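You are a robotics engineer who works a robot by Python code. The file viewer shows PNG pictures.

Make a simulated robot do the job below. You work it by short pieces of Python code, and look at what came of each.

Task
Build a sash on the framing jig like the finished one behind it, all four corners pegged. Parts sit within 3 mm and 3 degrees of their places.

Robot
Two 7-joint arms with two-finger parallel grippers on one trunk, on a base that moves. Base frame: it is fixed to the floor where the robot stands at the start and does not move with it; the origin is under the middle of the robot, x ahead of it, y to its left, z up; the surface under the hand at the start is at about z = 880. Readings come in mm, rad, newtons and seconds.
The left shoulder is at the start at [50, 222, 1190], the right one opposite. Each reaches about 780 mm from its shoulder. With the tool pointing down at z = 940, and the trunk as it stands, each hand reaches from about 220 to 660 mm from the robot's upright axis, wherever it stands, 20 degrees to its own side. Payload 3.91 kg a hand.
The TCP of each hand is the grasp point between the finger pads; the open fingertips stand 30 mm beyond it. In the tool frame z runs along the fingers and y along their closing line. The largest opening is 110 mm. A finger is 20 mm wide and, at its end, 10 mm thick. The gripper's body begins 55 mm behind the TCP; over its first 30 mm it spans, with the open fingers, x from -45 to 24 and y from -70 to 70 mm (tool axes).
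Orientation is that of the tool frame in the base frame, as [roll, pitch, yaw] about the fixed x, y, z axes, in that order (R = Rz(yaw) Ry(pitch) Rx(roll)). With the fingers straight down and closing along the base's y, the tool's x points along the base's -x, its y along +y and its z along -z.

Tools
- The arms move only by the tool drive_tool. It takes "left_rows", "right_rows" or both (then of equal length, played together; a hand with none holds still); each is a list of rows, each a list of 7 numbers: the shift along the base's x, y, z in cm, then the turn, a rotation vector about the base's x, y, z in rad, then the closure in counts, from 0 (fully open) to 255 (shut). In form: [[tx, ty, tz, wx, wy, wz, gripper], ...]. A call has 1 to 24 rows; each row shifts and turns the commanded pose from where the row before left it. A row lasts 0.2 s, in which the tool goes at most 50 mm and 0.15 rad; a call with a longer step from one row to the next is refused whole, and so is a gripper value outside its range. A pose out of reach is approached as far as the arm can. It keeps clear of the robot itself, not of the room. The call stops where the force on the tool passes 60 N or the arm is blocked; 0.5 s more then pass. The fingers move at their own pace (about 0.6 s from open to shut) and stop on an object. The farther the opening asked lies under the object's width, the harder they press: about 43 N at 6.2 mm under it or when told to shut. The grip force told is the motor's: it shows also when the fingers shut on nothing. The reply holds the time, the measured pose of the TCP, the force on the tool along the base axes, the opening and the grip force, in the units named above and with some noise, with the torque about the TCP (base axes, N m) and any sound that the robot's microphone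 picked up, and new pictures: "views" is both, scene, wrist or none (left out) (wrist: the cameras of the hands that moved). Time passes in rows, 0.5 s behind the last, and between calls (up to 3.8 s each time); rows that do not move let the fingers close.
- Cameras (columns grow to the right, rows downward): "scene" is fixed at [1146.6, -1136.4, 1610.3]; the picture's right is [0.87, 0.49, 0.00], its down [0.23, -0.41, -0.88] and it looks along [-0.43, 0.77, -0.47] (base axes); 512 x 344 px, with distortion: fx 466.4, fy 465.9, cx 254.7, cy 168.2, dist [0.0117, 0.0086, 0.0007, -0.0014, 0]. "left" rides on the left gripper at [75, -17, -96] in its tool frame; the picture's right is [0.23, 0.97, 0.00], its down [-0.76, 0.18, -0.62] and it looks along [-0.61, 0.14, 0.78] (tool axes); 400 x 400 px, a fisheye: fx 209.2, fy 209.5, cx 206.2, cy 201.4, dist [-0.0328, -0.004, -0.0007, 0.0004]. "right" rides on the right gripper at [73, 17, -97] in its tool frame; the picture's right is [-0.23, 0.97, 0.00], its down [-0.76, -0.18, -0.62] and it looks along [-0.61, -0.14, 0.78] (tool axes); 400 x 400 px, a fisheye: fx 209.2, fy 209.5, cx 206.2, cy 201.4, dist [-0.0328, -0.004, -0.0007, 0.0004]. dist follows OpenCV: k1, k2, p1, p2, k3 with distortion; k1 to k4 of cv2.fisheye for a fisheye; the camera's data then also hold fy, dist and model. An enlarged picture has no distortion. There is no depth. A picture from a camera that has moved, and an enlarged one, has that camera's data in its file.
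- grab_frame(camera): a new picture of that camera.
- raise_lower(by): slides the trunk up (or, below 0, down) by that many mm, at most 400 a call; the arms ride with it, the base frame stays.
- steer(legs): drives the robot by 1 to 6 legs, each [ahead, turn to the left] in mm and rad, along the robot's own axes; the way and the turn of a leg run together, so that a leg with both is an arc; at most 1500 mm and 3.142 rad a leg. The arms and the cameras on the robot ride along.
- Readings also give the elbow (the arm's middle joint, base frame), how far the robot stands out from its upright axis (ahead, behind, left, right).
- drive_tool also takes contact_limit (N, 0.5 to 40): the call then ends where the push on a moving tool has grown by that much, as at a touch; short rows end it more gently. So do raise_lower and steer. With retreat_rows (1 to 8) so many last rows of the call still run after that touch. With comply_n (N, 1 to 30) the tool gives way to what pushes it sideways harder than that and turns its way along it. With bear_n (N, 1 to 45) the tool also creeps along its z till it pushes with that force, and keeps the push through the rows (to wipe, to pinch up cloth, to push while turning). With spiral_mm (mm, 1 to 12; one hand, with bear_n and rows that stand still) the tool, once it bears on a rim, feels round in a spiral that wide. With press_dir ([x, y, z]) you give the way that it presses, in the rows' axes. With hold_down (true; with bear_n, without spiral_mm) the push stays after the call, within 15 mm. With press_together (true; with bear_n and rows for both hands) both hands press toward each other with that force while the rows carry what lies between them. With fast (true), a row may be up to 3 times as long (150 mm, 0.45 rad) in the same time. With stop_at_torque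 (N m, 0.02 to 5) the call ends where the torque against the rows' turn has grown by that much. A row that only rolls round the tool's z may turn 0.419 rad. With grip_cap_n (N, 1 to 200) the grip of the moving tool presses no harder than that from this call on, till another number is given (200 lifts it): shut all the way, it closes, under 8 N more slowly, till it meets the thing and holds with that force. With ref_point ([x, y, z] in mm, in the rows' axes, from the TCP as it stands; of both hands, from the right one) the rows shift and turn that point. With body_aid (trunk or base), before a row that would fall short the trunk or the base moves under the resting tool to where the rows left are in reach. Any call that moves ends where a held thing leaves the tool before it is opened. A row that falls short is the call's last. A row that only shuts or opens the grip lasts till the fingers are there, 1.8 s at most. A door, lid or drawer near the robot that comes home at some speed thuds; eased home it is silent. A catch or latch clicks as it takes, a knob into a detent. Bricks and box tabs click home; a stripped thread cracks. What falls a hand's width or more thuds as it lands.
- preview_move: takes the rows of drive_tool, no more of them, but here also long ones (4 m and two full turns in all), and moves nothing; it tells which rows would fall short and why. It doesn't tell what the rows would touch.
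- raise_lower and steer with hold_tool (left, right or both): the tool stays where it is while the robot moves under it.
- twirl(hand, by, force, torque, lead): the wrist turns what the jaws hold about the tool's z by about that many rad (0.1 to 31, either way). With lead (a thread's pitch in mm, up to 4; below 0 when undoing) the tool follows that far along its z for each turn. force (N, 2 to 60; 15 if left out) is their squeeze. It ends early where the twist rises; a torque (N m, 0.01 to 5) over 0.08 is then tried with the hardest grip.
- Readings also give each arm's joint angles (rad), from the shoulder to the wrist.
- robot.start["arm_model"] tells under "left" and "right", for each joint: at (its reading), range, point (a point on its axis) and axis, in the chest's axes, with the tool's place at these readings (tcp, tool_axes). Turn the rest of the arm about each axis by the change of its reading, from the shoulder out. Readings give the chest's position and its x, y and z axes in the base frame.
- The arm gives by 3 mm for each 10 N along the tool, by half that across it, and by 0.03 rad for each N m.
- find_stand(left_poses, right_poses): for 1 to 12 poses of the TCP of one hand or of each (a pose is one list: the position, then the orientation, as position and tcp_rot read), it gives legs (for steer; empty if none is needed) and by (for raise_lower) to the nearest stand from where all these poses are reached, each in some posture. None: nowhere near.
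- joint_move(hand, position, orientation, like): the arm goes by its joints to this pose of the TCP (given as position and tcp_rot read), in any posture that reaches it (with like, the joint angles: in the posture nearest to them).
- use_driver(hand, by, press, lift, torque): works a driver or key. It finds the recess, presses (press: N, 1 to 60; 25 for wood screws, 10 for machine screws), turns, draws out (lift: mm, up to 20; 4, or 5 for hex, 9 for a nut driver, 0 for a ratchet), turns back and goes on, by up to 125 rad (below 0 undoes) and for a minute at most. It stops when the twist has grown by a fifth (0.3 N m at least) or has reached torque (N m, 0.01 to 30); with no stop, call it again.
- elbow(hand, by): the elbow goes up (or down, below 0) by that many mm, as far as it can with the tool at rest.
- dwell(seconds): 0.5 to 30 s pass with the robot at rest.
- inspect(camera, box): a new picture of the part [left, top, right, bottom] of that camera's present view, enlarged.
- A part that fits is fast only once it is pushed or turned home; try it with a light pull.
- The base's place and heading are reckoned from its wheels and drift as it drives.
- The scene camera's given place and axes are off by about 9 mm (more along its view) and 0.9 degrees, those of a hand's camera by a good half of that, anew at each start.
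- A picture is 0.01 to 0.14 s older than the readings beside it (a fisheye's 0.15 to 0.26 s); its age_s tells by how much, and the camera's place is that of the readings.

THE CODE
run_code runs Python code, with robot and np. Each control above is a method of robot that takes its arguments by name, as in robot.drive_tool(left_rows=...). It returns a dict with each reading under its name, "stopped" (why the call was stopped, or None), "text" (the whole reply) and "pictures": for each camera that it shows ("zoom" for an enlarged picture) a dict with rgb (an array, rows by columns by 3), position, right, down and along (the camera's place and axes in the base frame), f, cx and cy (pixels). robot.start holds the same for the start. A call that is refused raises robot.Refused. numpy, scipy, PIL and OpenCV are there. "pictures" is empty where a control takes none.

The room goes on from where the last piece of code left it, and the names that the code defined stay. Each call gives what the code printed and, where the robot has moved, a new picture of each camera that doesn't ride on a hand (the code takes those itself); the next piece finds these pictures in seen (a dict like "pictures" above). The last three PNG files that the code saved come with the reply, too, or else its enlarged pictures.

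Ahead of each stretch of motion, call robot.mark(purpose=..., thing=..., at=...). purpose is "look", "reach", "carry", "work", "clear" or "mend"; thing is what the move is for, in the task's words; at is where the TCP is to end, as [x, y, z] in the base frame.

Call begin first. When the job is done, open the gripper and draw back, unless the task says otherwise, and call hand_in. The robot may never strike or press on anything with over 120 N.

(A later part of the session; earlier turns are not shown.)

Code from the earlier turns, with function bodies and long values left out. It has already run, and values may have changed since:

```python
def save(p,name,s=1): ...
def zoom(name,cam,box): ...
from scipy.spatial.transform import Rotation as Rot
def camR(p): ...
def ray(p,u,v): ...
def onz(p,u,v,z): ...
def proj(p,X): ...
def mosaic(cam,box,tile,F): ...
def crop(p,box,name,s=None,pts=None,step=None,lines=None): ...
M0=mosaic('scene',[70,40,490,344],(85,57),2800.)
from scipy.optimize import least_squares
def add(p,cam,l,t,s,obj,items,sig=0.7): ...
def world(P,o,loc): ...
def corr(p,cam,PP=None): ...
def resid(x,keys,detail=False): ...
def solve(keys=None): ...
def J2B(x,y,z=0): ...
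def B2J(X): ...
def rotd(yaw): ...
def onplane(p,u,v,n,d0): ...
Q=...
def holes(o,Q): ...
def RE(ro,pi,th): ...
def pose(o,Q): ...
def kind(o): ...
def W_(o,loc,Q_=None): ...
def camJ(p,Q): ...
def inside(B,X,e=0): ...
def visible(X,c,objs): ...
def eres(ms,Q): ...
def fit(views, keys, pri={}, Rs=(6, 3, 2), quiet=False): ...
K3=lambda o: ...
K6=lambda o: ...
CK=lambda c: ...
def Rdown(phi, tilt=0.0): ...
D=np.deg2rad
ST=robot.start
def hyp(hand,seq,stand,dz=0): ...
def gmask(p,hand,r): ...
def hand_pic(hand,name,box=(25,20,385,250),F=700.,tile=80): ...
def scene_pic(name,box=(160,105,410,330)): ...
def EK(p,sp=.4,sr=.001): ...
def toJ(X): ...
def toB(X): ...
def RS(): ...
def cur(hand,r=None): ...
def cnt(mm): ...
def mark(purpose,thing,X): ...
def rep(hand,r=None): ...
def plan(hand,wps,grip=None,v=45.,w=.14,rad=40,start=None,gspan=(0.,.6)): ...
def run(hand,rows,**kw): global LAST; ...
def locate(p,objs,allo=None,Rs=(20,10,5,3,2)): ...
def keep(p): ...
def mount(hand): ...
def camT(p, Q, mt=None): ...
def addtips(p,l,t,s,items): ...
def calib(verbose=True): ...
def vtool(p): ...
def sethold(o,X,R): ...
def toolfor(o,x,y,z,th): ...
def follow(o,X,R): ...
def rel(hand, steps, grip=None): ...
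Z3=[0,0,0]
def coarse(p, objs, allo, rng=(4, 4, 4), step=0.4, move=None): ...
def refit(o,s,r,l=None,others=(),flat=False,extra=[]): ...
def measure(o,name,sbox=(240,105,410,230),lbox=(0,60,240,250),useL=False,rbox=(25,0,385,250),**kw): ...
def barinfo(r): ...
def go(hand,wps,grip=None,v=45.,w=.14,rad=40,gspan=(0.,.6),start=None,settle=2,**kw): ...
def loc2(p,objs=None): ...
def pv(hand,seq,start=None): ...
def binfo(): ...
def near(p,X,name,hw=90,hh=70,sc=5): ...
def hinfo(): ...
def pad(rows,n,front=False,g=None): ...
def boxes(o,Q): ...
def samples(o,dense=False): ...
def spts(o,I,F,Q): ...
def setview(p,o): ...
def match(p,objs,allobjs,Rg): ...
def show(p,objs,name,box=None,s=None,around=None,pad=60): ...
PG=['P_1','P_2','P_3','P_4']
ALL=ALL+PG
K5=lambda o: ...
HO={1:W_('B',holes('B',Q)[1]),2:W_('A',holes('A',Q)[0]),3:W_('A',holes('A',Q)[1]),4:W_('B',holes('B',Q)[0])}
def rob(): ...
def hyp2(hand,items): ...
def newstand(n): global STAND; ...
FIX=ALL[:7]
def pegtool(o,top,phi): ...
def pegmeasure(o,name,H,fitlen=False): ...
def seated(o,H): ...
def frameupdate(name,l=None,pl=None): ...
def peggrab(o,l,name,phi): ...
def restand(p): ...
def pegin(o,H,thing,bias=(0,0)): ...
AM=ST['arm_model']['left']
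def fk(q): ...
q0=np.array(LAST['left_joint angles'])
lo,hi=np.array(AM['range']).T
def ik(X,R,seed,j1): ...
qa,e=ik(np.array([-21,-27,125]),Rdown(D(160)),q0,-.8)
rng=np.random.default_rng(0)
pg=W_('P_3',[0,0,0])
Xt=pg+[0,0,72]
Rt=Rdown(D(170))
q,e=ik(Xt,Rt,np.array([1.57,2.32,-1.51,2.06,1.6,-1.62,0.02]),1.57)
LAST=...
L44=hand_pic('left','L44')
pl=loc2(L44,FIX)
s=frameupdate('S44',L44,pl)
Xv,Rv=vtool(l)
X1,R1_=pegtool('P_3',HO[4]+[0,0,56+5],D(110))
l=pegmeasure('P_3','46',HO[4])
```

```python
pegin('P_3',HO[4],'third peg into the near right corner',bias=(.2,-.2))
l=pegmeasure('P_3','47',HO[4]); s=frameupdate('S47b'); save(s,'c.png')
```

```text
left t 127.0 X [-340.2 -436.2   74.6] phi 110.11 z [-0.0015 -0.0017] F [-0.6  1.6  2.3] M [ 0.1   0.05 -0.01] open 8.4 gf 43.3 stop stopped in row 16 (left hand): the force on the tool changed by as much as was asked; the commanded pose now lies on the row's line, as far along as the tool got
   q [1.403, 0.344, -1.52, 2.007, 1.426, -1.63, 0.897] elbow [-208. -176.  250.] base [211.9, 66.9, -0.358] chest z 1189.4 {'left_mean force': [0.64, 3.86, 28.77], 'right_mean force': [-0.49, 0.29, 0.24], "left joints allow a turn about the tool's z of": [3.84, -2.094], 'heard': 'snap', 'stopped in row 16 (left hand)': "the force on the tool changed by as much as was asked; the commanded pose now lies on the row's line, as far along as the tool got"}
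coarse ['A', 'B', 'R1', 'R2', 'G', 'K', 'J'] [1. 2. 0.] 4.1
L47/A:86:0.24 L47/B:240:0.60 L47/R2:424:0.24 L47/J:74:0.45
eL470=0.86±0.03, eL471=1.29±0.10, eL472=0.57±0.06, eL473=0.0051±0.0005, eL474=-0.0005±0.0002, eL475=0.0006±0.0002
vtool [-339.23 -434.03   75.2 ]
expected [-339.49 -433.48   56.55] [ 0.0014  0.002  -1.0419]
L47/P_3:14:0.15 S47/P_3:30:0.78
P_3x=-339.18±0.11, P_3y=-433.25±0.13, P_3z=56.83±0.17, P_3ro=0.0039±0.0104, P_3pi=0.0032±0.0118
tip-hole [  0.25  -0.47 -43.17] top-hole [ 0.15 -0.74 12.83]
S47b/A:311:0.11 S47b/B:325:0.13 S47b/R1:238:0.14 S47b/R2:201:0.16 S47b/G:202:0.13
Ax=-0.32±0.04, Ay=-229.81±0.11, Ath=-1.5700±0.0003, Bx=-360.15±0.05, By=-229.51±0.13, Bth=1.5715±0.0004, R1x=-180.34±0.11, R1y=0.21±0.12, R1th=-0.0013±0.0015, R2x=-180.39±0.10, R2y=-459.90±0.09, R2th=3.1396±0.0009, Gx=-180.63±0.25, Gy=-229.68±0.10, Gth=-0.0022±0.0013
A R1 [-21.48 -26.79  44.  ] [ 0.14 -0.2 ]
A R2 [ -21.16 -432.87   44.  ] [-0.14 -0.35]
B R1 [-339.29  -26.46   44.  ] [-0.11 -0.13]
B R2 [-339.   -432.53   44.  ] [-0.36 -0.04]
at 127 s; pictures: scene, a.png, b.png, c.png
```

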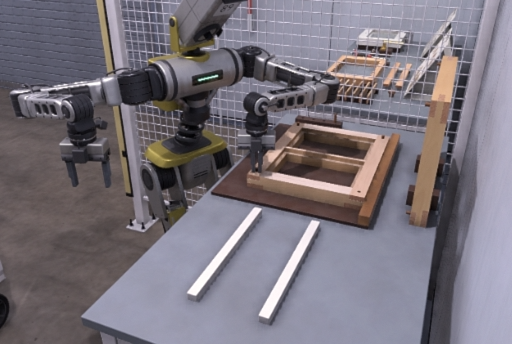

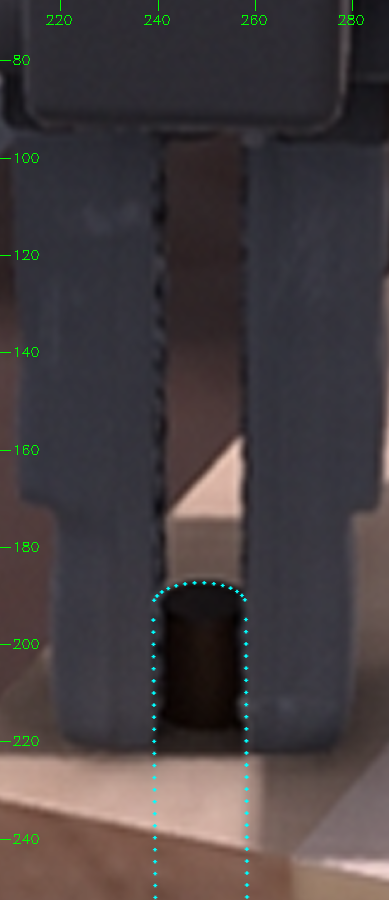

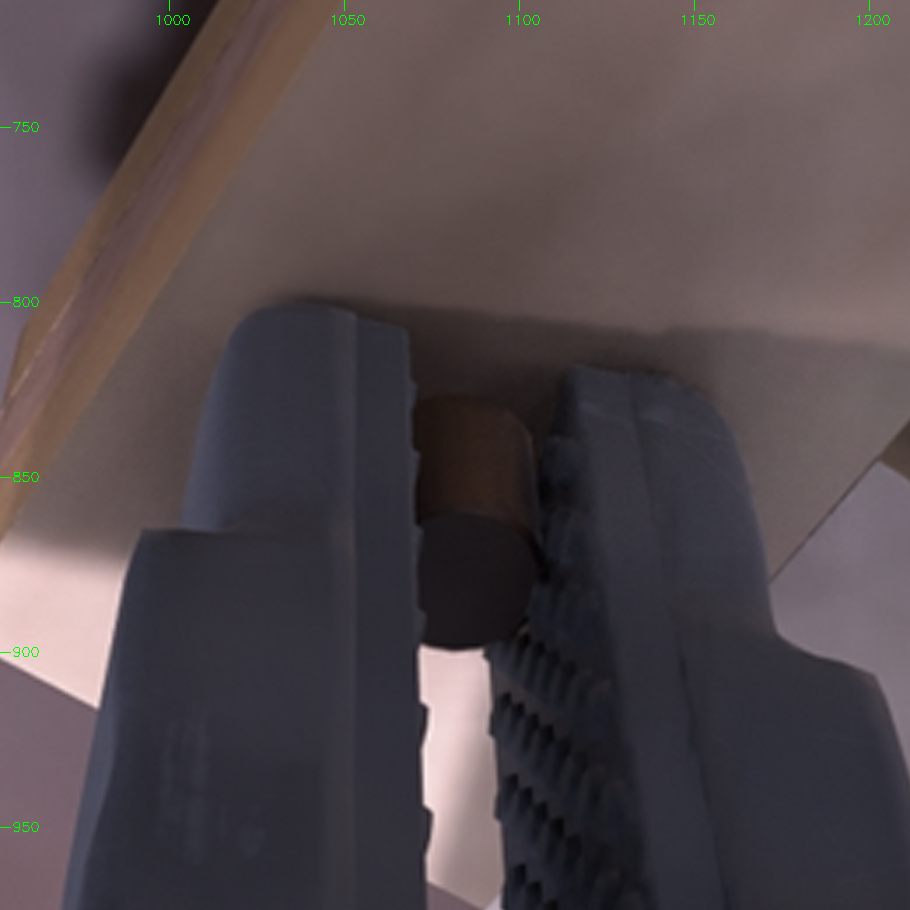

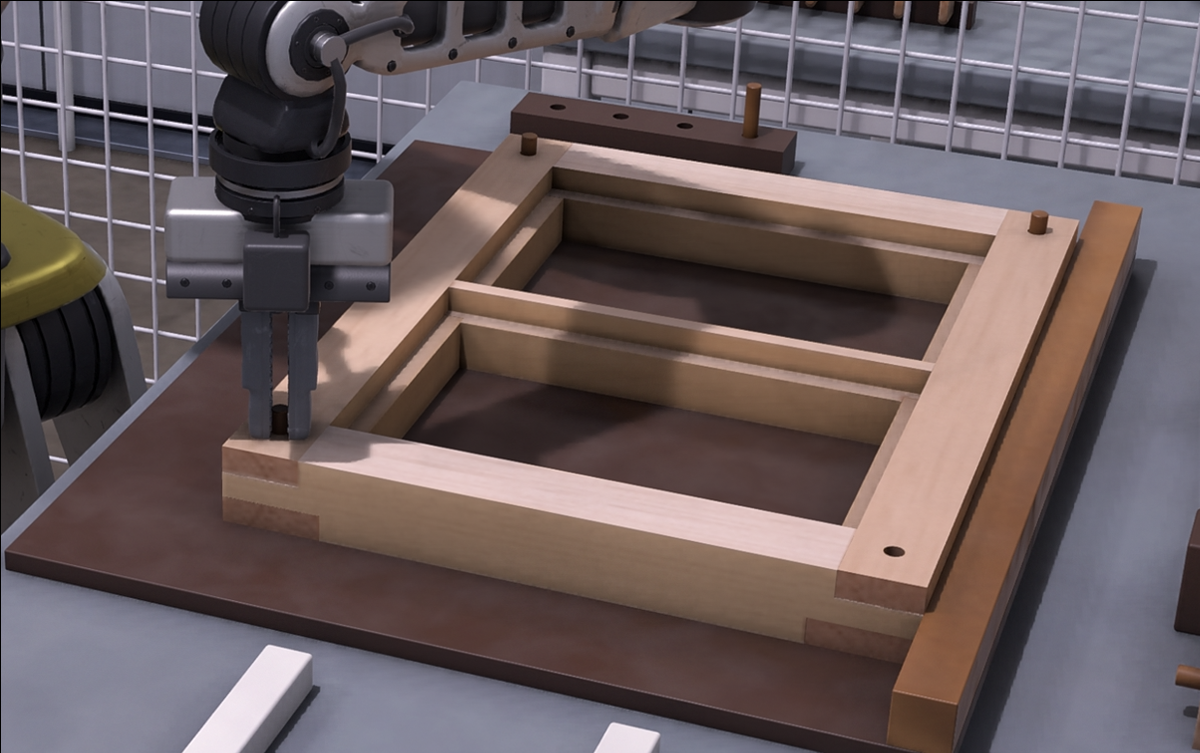

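```python
mark('work','third peg, light pull to check it',HO[4]+[0,0,32])
run('left',rel('left',[([0,.2,2.4],Z3,1),(Z3,Z3,3)]))
assert LAST['left_mean force'][2]<-1.2
seated('P_3',HO[4])
mark('clear','third peg',HO[4]+[0,0,70])
run('left',rel('left',[([0,0,-1.3],Z3,1),(Z3,Z3,1,cnt(32))]))
pg=W_('P_4',[0,0,0]); mark('reach','fourth peg',pg+[0,0,19])
X0,R0=cur('left');off=np.array([1.5,1.7,0.5])
go('left',[(X0+off+[0,0,36],None),([-250,-340,118],Rdown(D(120))),([-195,-150,120],Rdown(D(143))),(pg+[2,-14,64],Rdown(D(168))),(pg+[0,0,42],None)],v=44,rad=20,start=(X0+off,R0))
L48=hand_pic('left','L48');pl=loc2(L48,FIX);s=frameupdate('S48',L48,pl);print(vtool(L48)[0],pg)
print(pv('left',[(pg+[0,0,19],None),(pg+[0,0,95],None),([-21,-433,140],Rdown(D(135))),([-21,-433,60],None)]))
show(L48,ALL,'a.png');save(s,'b.png')
```

```text
left t 127.9 X [-340.2 -434.6   75.2] phi 110.11 z [-0.0008 -0.0035] F [-0.3 -0.3 -4.8] M [ 0.02  0.01 -0.01] open 8.4 gf 42.8 stop None
   q [1.405, 0.344, -1.52, 2.011, 1.426, -1.632, 0.901] elbow [-208. -179.  250.] base [211.9, 66.9, -0.358] chest z 1189.6 {'left_mean force': [-0.64, 0.33, -3.39], 'right_mean force': [0.09, 0.17, 0.36], "left joints allow a turn about the tool's z of": [3.84, -2.094]}
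left t 128.6 X [-340.1 -434.7   75.7] phi 110.11 z [-0.0008 -0.0035] F [-0.8 -0.   0.3] M [-0.02  0.01 -0.03] open 32.7 gf 0.1 stop None
   q [1.405, 0.344, -1.518, 2.009, 1.426, -1.632, 0.901] elbow [-208. -179.  250.] base [211.9, 66.9, -0.358] chest z 1189.7 {"left joints allow a turn about the tool's z of": [3.84, -2.094]}
17 rows
left t 132.5 X [-234.5  128.9   91.1] phi 167.86 z [0.0007 0.    ] F [-0.1  0.  -0.5] M [-0.03  0.    0.01] open 32.7 gf 0.0 stop None
   q [1.401, 2.169, -1.559, 1.934, 1.614, -1.417, 0.012] elbow [-517.  172.  325.] base [211.9, 66.9, -0.358] chest z 1188.7 {'left_mean force': [-0.37, 0.28, -0.67], 'right_mean force': [-0.14, -0.5, -0.44], "left joints allow a turn about the tool's z of": [2.967, -2.967]}
coarse ['A', 'B', 'R1', 'R2', 'G', 'K', 'J'] [ 2.   0.8 -0.4] 4.07
L48/B:154:0.63 L48/R1:228:0.19 L48/G:8:0.20 L48/K:130:0.17 L48/J:96:0.73
eL480=2.02±0.15, eL481=0.82±0.09, eL482=0.01±0.05, eL483=0.0007±0.0005, eL484=-0.0007±0.0006, eL485=-0.0006±0.0004
S48/A:311:0.10 S48/B:331:0.15 S48/R1:242:0.13 S48/R2:202:0.16 S48/G:204:0.14 L48/B:151:0.35 L48/R1:227:0.08 L48/G:8:0.10 L48/K:127:0.13 L48/J:88:0.59
Ax=-0.32±0.04, Ay=-229.81±0.11, Ath=-1.5700±0.0003, Bx=-360.25±0.04, By=-229.65±0.07, Bth=1.5714±0.0003, R1x=-180.42±0.06, R1y=0.17±0.06, R1th=-0.0020±0.0006, R2x=-180.38±0.10, R2y=-459.89±0.09, R2th=3.1396±0.0009, Gx=-180.72±0.22, Gy=-229.65±0.09, Gth=-0.0023±0.0013, eL480=2.03±0.19, eL481=0.77±0.10, eL482=0.09±0.08, eL483=0.0010±0.0005, eL484=-0.0002±0.0008, eL485=-0.0006±0.0004
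A R1 [-21.48 -26.79  44.  ] [ 0.03 -0.36]
A R2 [ -21.16 -432.86   44.  ] [-0.13 -0.34]
B R1 [-339.36  -26.6    44.  ] [-0.15  0.1 ]
B R2 [-339.13 -432.67   44.  ] [-0.22  0.1 ]
[-233.07277588  128.80774049   91.06533522] [-233.52023198  129.1377699    49.7       ]
every row is in reach
at 133 s; pictures: scene, a.png, b.png
```

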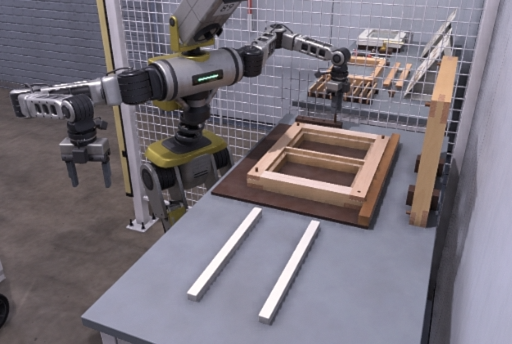

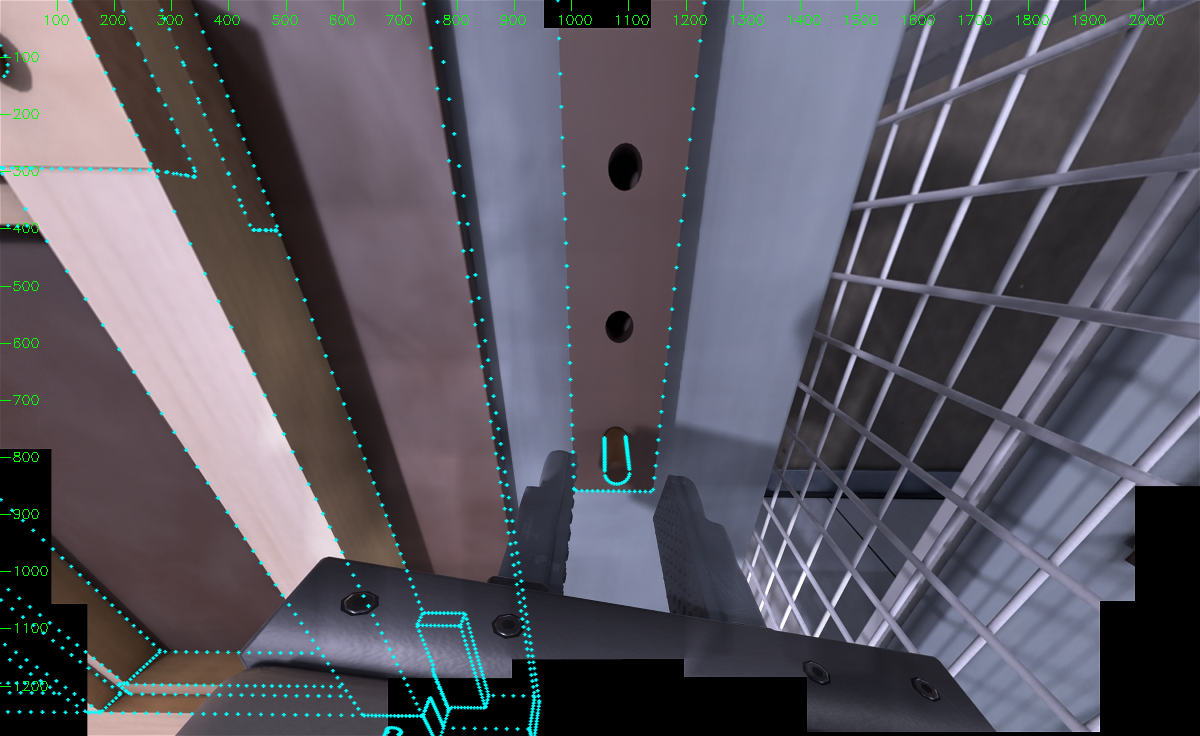

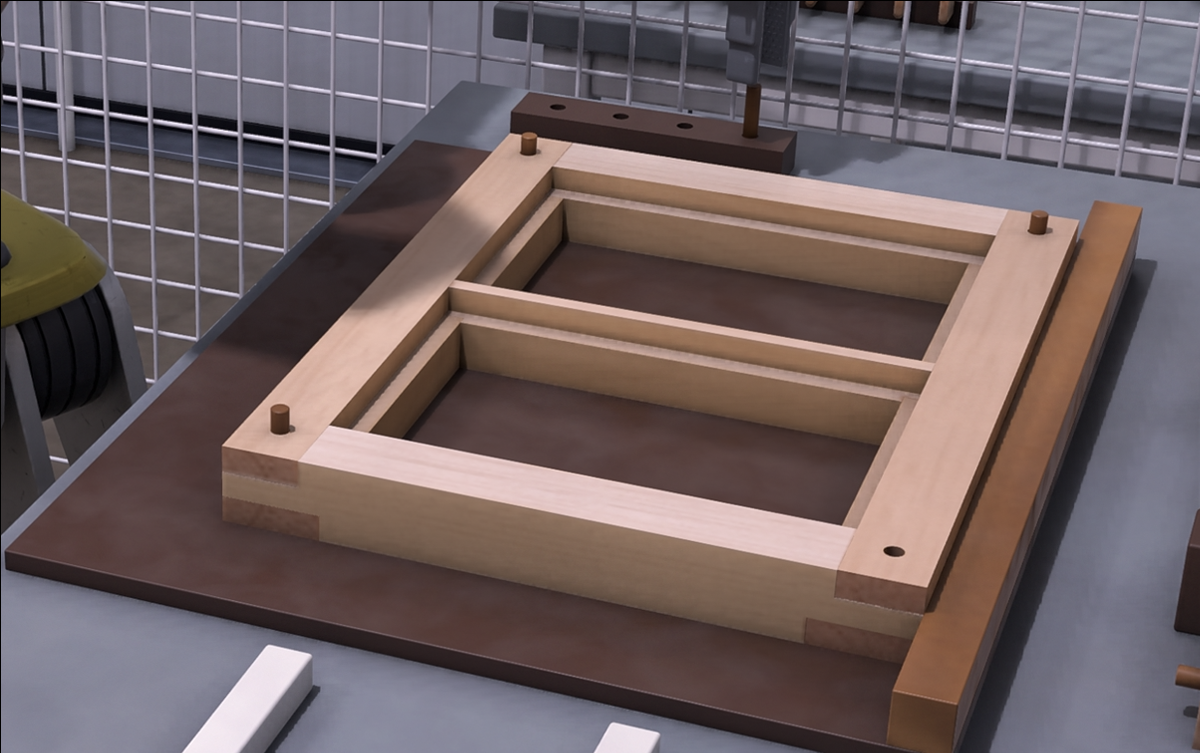

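```python
Q['P_4x']=-233.3
l=peggrab('P_4',L48,'49',D(168))
Xv,Rv=vtool(l);X1,R1_=pegtool('P_4',HO[3]+[0,0,56+5],D(140))
mark('carry','fourth peg to the far right corner',X1)
go('left',[(Xv+[0,0,45],None),(Xv+[8,-20,80],None),(X1+[-4,8,20],R1_),(X1,R1_)],v=42,rad=22,start=(Xv,Rv))
l=pegmeasure('P_4','50',HO[3])
print(pv('left',[(cur('left')[0]+[0,0,-63],None)]))
```

```text
left t 134.0 X [-235.1  127.    68.4] phi 167.81 z [0.001  0.0012] F [ 0.   1.1 -0.6] M [ 0.01  0.02 -0.05] open 8.5 gf 43.0 stop None
   q [1.393, 2.159, -1.628, 1.929, 1.592, -1.342, 0.016] elbow [-513.  171.  326.] base [211.9, 66.9, -0.358] chest z 1188.7 {"left joints allow a turn about the tool's z of": [2.967, -2.967]}
coarse ['A', 'B', 'R1', 'R2', 'G', 'K', 'J'] [ 2.   0.8 -0. ] 3.73
L49/B:118:0.33 L49/R1:178:0.11 L49/K:85:0.26 L49/J:94:0.62
eL490=2.40±0.14, eL491=0.89±0.12, eL492=0.11±0.07, eL493=0.0004±0.0007, eL494=0.0006±0.0006, eL495=-0.0019±0.0005
[-233.5578019   128.58458587   69.022486  ]
in hand [-0.16  0.53 19.32] [3.1382e+00 6.0000e-04 2.9292e+00]
18 rows
left t 138.2 X [ -23.4 -434.6  126.3] phi 140.42 z [ 0.003  -0.0009] F [-0.3  0.1 -0.1] M [-0.   -0.01  0.02] open 8.5 gf 42.7 stop None
   q [1.529, 0.209, -1.344, 0.681, 1.372, -1.67, 0.227] elbow [-215. -218.  289.] base [211.9, 66.9, -0.358] chest z 1187.5 {'left_mean force': [0.55, -0.18, -0.62], 'right_mean force': [0.02, -0.2, -0.42], "left joints allow a turn about the tool's z of": [3.142, -2.793]}
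coarse ['A', 'B', 'R1', 'R2', 'G', 'K', 'J'] [3.5 2.5 2.5] 4.65
L50/A:368:0.21 L50/R2:237:0.34 L50/G:46:0.66 L50/J:190:0.17
eL500=3.98±0.11, eL501=2.60±0.07, eL502=1.52±0.04, eL503=-0.0022±0.0003, eL504=0.0018±0.0005, eL505=-0.0021±0.0002
vtool [ -21.35 -432.74  125.87]
expected [ -21.27 -432.94  106.55] [-0.0043 -0.0022 -0.479 ]
L50/P_4:54:0.85 S50/P_4:64:0.25
P_4x=-21.47±0.12, P_4y=-432.80±0.13, P_4z=106.96±0.16, P_4ro=0.0016±0.0036, P_4pi=-0.0034±0.0045
tip-hole [-0.1   0.05  6.96] top-hole [-3.100e-01  6.000e-02  6.296e+01]
every row is in reach
at 138 s; pictures: scene, c.png, a.png, b.png
```

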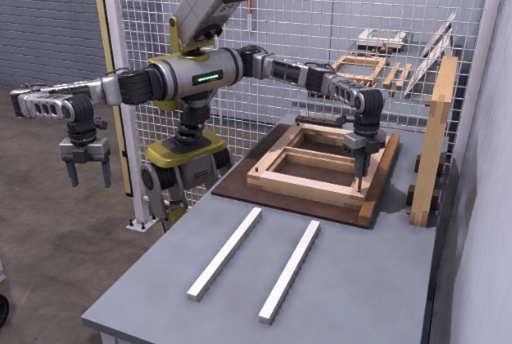

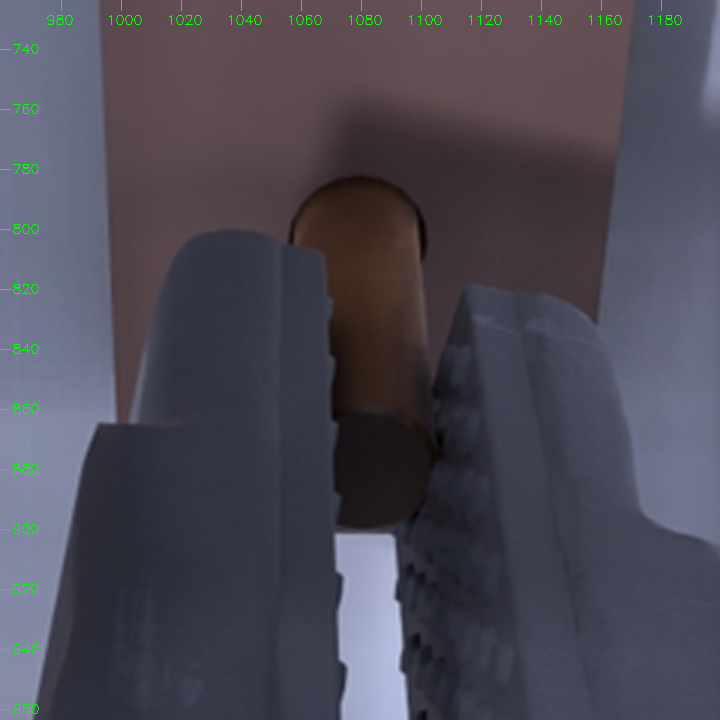

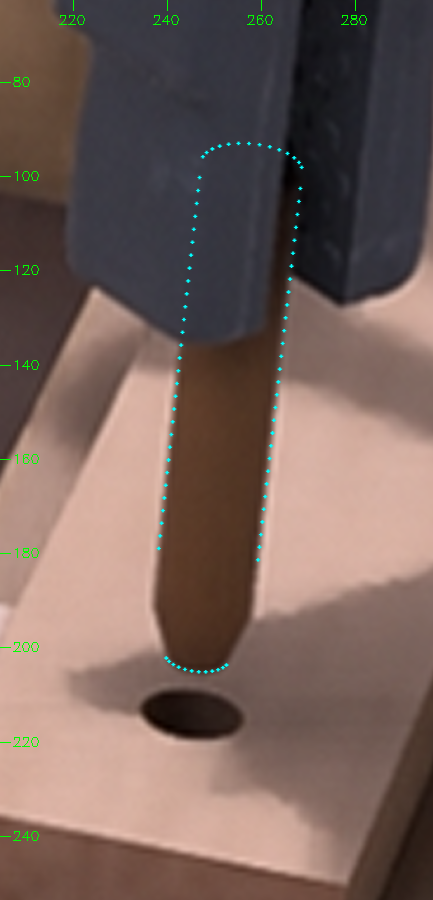

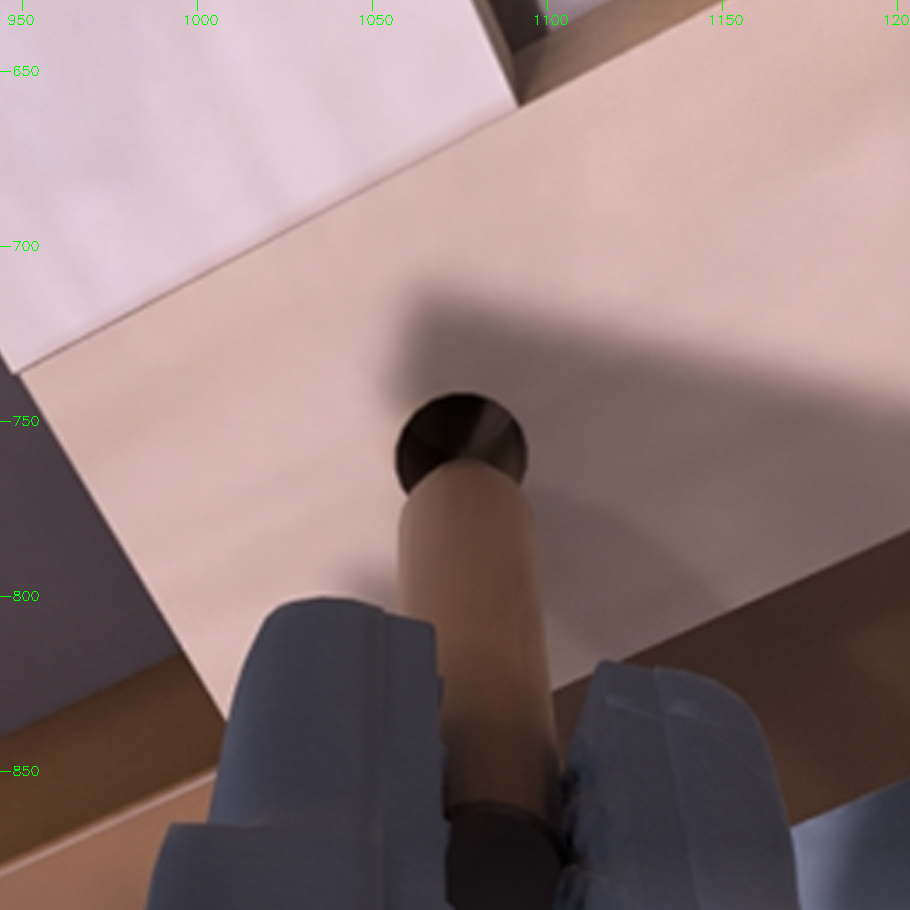

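```python
pegin('P_4',HO[3],'fourth peg into the far right corner',bias=(-.2,.2))
l=pegmeasure('P_4','51',HO[3])
```

```text
left t 141.6 X [ -23.  -433.8   75.1] phi 140.08 z [ 0.0062 -0.0049] F [ 0.8  0.2 20.9] M [0.14 0.14 0.03] open 8.5 gf 43.6 stop None
   q [1.438, 0.202, -1.344, 0.66, 1.33, -1.583, 0.204] elbow [-216. -220.  263.] base [212.0, 66.9, -0.358] chest z 1189.1 {'left_mean force': [1.16, 0.25, 20.55], 'right_mean force': [0.13, 0.39, 0.36], "left joints allow a turn about the tool's z of": [3.142, -2.793], 'heard': 'snap'}
coarse ['A', 'B', 'R1', 'R2', 'G', 'K', 'J'] [ 0.5  1.  -1. ] 4.89
L51/A:282:0.11 L51/R2:214:0.42 L51/G:2:2.20 L51/J:124:0.10
eL510=0.95±0.07, eL511=1.08±0.05, eL512=-1.40±0.05, eL513=-0.0006±0.0003, eL514=0.0028±0.0005, eL515=-0.0022±0.0002
vtool [ -21.6  -433.12   75.39]
expected [ -21.41 -433.37   56.06] [-0.0033 -0.0084 -0.4867]
L51/P_4:15:0.44 S51/P_4:10:0.90
P_4x=-21.21±0.19, P_4y=-433.17±0.15, P_4z=56.16±0.30, P_4ro=-0.0050±0.0109, P_4pi=-0.0077±0.0118
tip-hole [  0.2   -0.76 -43.84] top-hole [-0.05 -0.31 12.16]
at 142 s; pictures: scene, a.png, b.png
```

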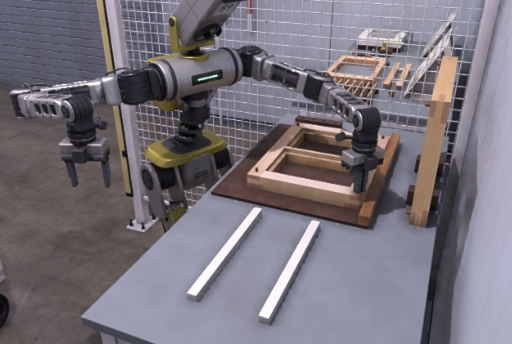

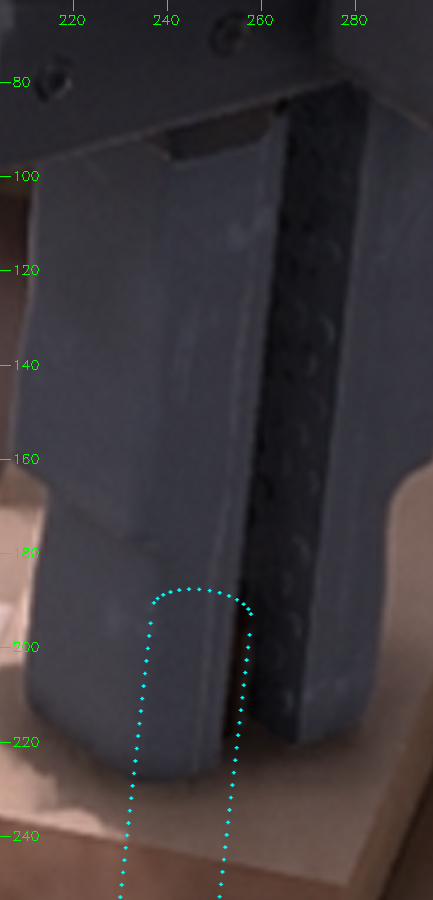

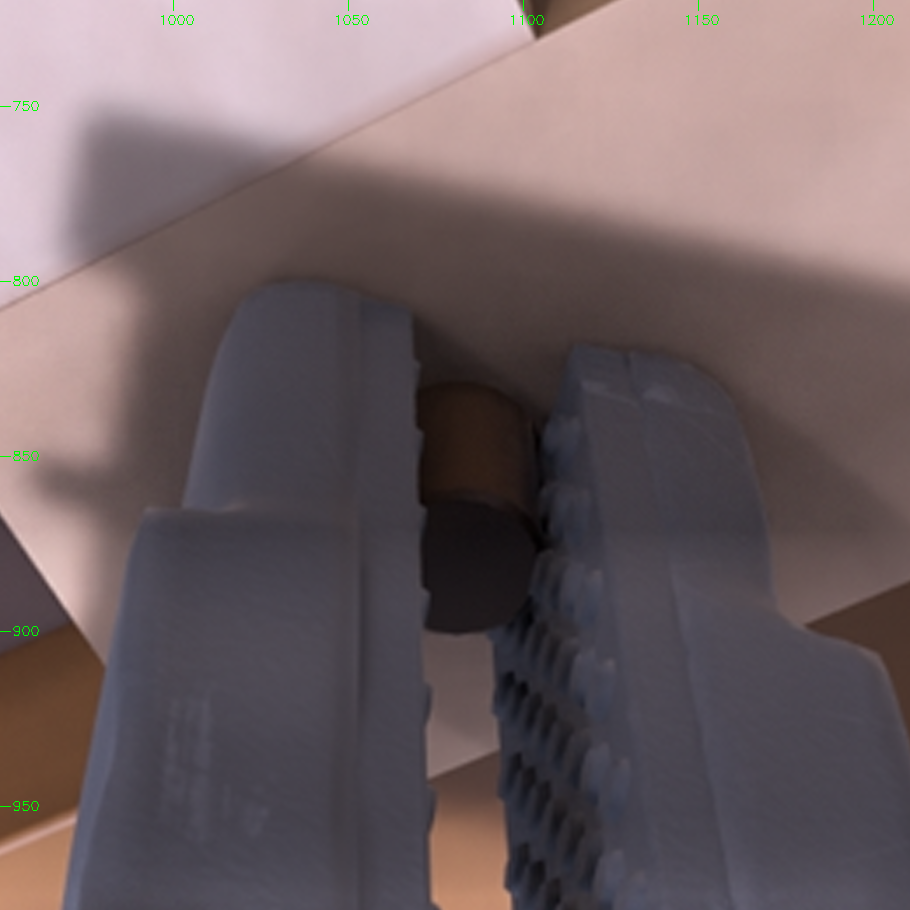

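```python
mark('work','fourth peg, light pull to check it',HO[3]+[0,0,32])
run('left',rel('left',[([0,0,13.3],Z3,3),(Z3,Z3,3)]))
assert LAST['left_mean force'][2]<-1.2
seated('P_4',HO[3])
mark('clear','finished sash',[-170,-270,240])
run('left',rel('left',[([0,0,-1.6],Z3,1),(Z3,Z3,1,cnt(36))]))
X0,R0=cur('left')
go('left',[(X0+[0,0,45],None),([-170,-270,240],Rdown(D(150)))],grip=0,v=36,rad=22,gspan=(.3,.9))
L52=hand_pic('left','L52',box=(10,10,390,250));pl=loc2(L52,FIX);s=frameupdate('S52',L52,pl)
for o,k in zip(PG,(1,2,4,3)): seated(o,HO[k])
fit([(s,PG,ALL),(L52,PG,ALL)],[o+'z' for o in PG],Rs=(4,3,2))
sf=scene_pic('S53',(165,40,480,335));save(sf,'a.png',.75);save(L52,'b.png',.65)
print('finished sash peg')
crop(M0,[1990,990,2150,1140],'c.png',s=5)
```

```text
left t 142.9 X [ -22.7 -433.9   75.1] phi 140.02 z [ 0.0031 -0.0039] F [-0.3 -0.1 -1.6] M [-0.06 -0.05 -0.04] open 8.5 gf 42.9 stop None
   q [1.438, 0.206, -1.339, 0.67, 1.33, -1.59, 0.209] elbow [-217. -218.  265.] base [211.9, 66.9, -0.358] chest z 1188.3 {'left_mean force': [-0.9, -0.3, -2.08], 'right_mean force': [-0.08, 0.0, -0.12], "left joints allow a turn about the tool's z of": [3.142, -2.793]}
left t 143.6 X [ -23.  -435.1   74.7] phi 140.02 z [ 0.0031 -0.0039] F [ 0.5 -0.3  0.6] M [ 0.02  0.01 -0.  ] open 35.5 gf 0.0 stop None
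   q [1.438, 0.204, -1.339, 0.665, 1.33, -1.588, 0.206] elbow [-218. -219.  263.] base [211.9, 66.9, -0.358] chest z 1188.4 {"left joints allow a turn about the tool's z of": [3.142, -2.793]}
10 rows
left t 146.1 X [-170.4 -268.2  239.5] phi 150.1 z [0.0027 0.0011] F [-0.1  0.  -0.5] M [-0.02  0.01  0.  ] open 110.3 gf 0.1 stop None
   q [1.805, 0.956, -1.421, 1.869, 1.806, -1.855, 0.895] elbow [-231.    2.  343.] base [211.9, 66.9, -0.358] chest z 1188.5 {'left_mean force': [-0.79, 0.54, 0.04], 'right_mean force': [-0.09, -0.06, -0.15], "left joints allow a turn about the tool's z of": [3.84, -2.094]}
coarse ['A', 'B', 'R1', 'R2', 'G', 'K', 'J'] [3.2 0.8 1.2] 4.66
L52/A:680:0.16 L52/B:359:0.22 L52/R1:365:0.23 L52/R2:459:0.34 L52/G:596:0.30 L52/J:330:0.37
eL520=1.32±0.08, eL521=0.86±0.05, eL522=0.56±0.03, eL523=0.0005±0.0001, eL524=-0.0045±0.0002, eL525=0.0002±0.0001
S52/A:306:0.11 S52/B:342:0.21 S52/R1:221:0.14 S52/R2:203:0.30 S52/G:205:0.15 L52/A:670:0.12 L52/B:357:0.22 L52/R1:360:0.13 L52/R2:450:0.22 L52/G:597:0.28 L52/J:331:0.23
Ax=-0.35±0.03, Ay=-230.18±0.06, Ath=-1.5703±0.0002, Bx=-360.28±0.04, By=-229.73±0.08, Bth=1.5709±0.0002, R1x=-180.73±0.09, R1y=0.38±0.05, R1th=-0.0022±0.0004, R2x=-180.39±0.06, R2y=-460.02±0.05, R2th=3.1408±0.0004, Gx=-180.72±0.07, Gy=-229.54±0.06, Gth=-0.0021±0.0003, eL520=1.76±0.12, eL521=1.07±0.12, eL522=0.84±0.05, eL523=0.0001±0.0002, eL524=-0.0032±0.0003, eL525=0.0001±0.0001
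A R1 [-21.45 -27.15  44.  ] [-0.31  0.19]
A R2 [ -21.24 -433.23   44.  ] [-0.1   0.09]
B R1 [-339.31  -26.69   44.  ] [-0.52  0.41]
B R2 [-339.26 -432.76   44.  ] [-0.15 -0.13]
S52/P_1:30:0.28 S52/P_2:28:0.66 S52/P_3:30:0.17 S52/P_4:30:0.14 L52/P_2:28:1.06 L52/P_3:30:0.42 L52/P_4:16:0.27
P_1z=56.02±0.23, P_2z=55.62±0.18, P_3z=56.81±0.12, P_4z=55.99±0.19
finished sash peg
at 146 s; pictures: scene, a.png, b.png, c.png
```

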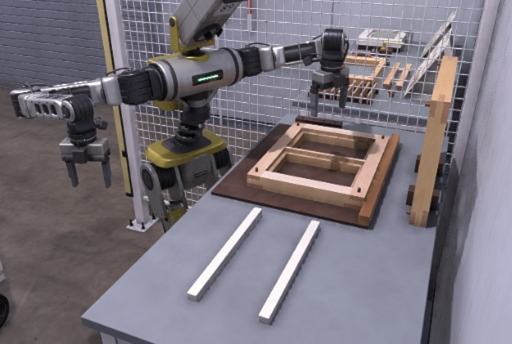

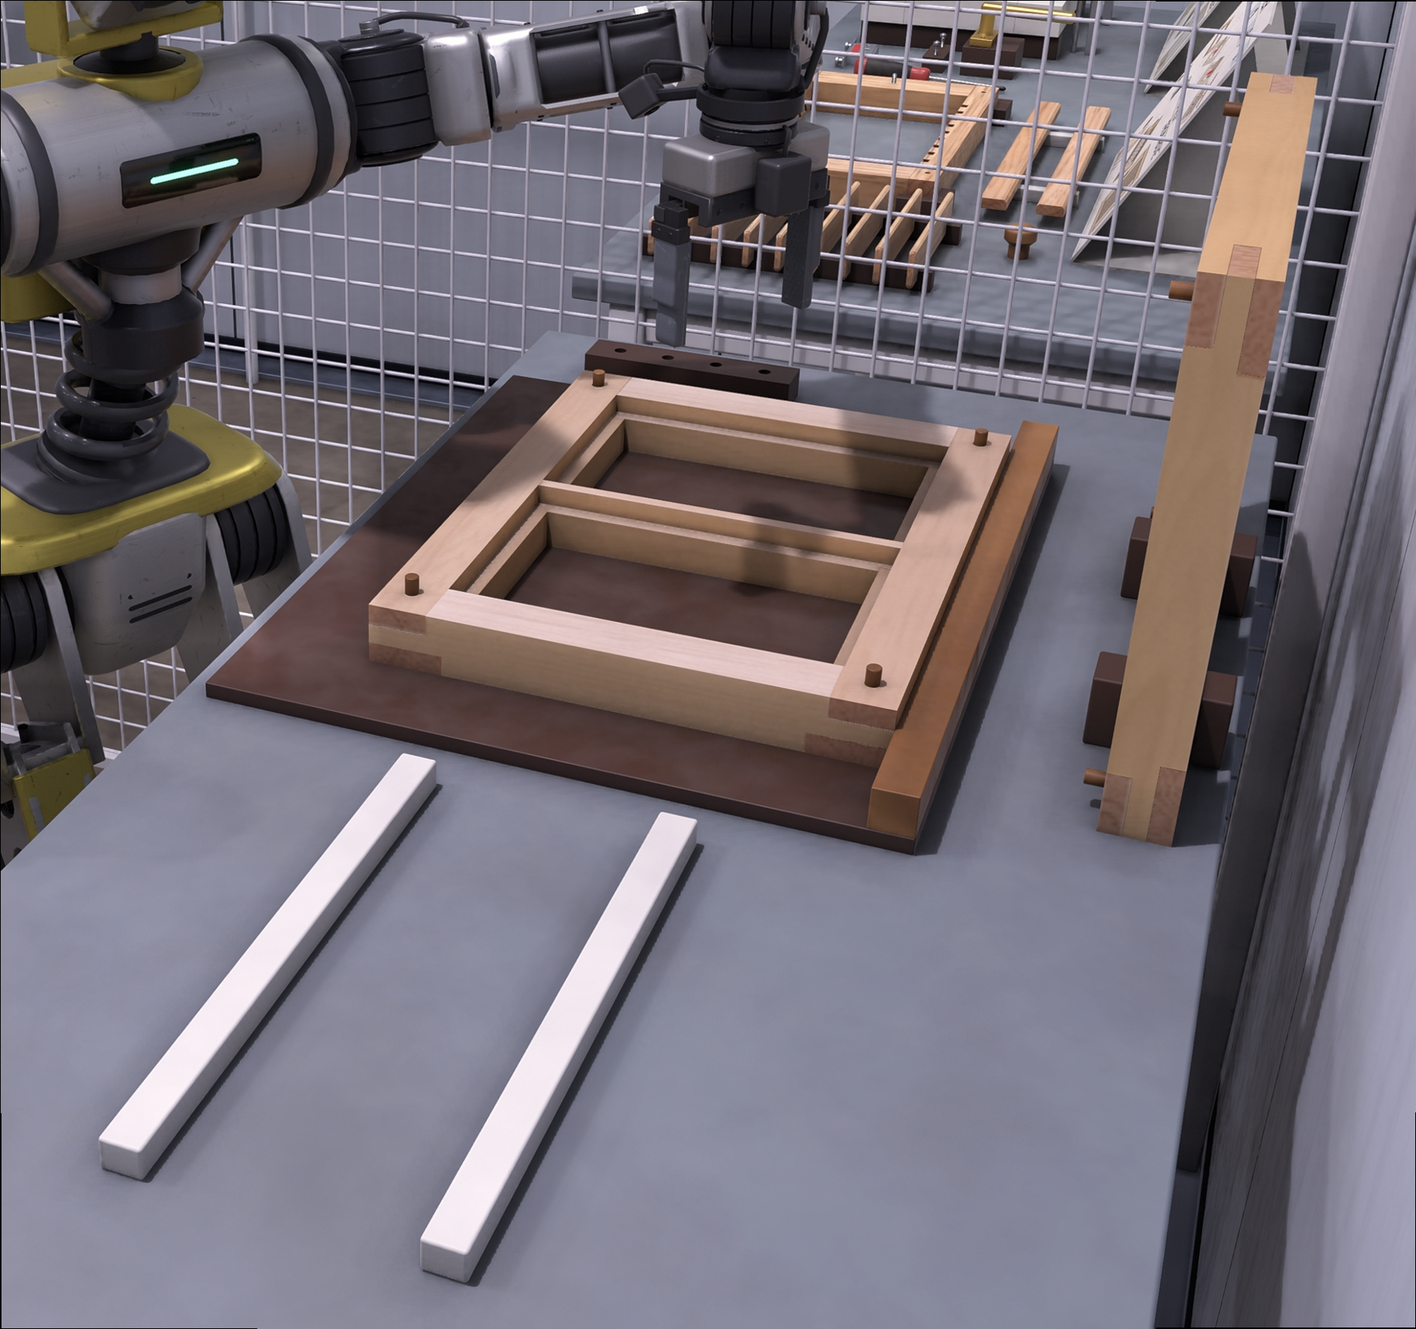

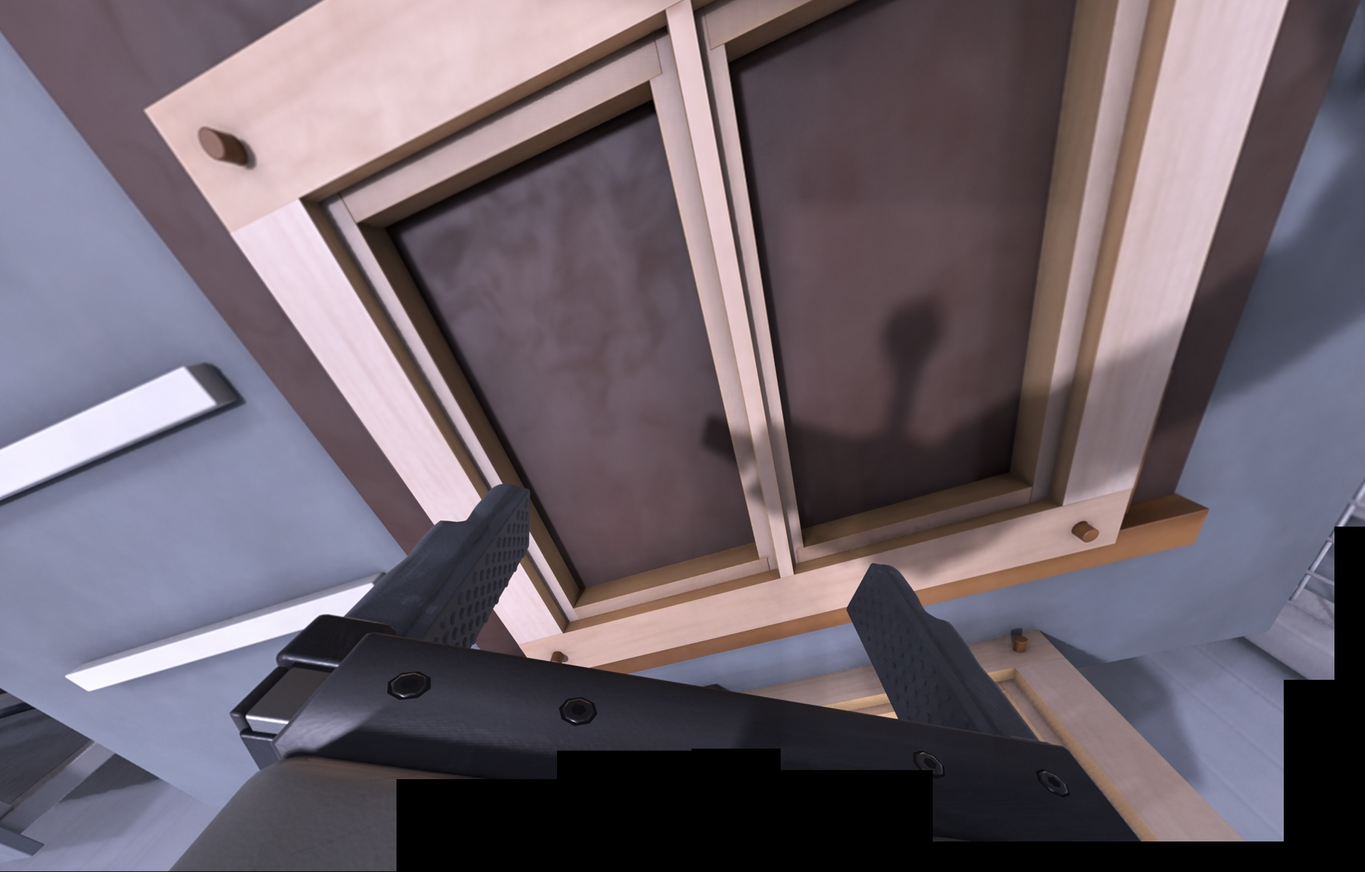

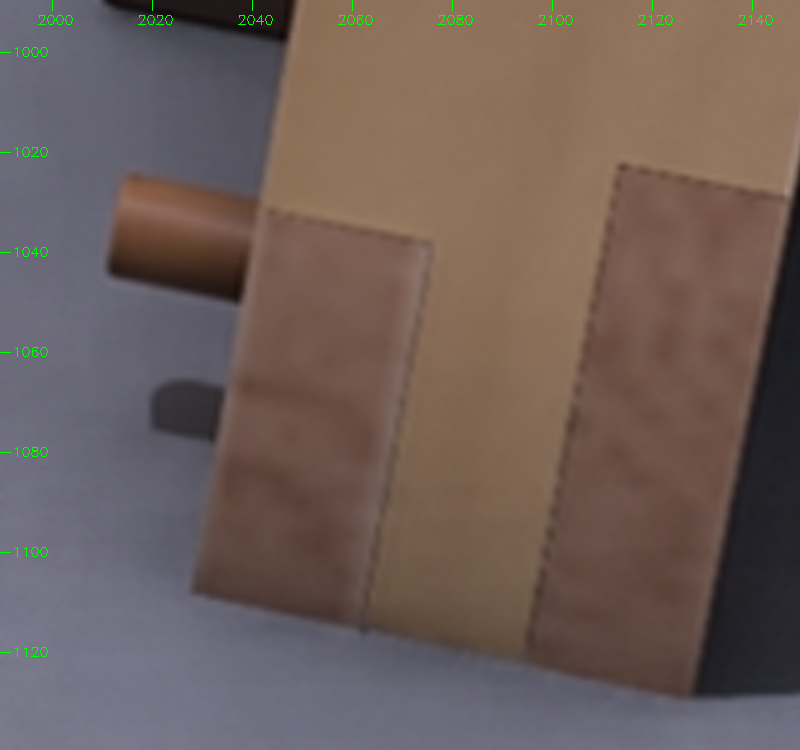

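Request:
hand_in()

```text
Handed in.
```

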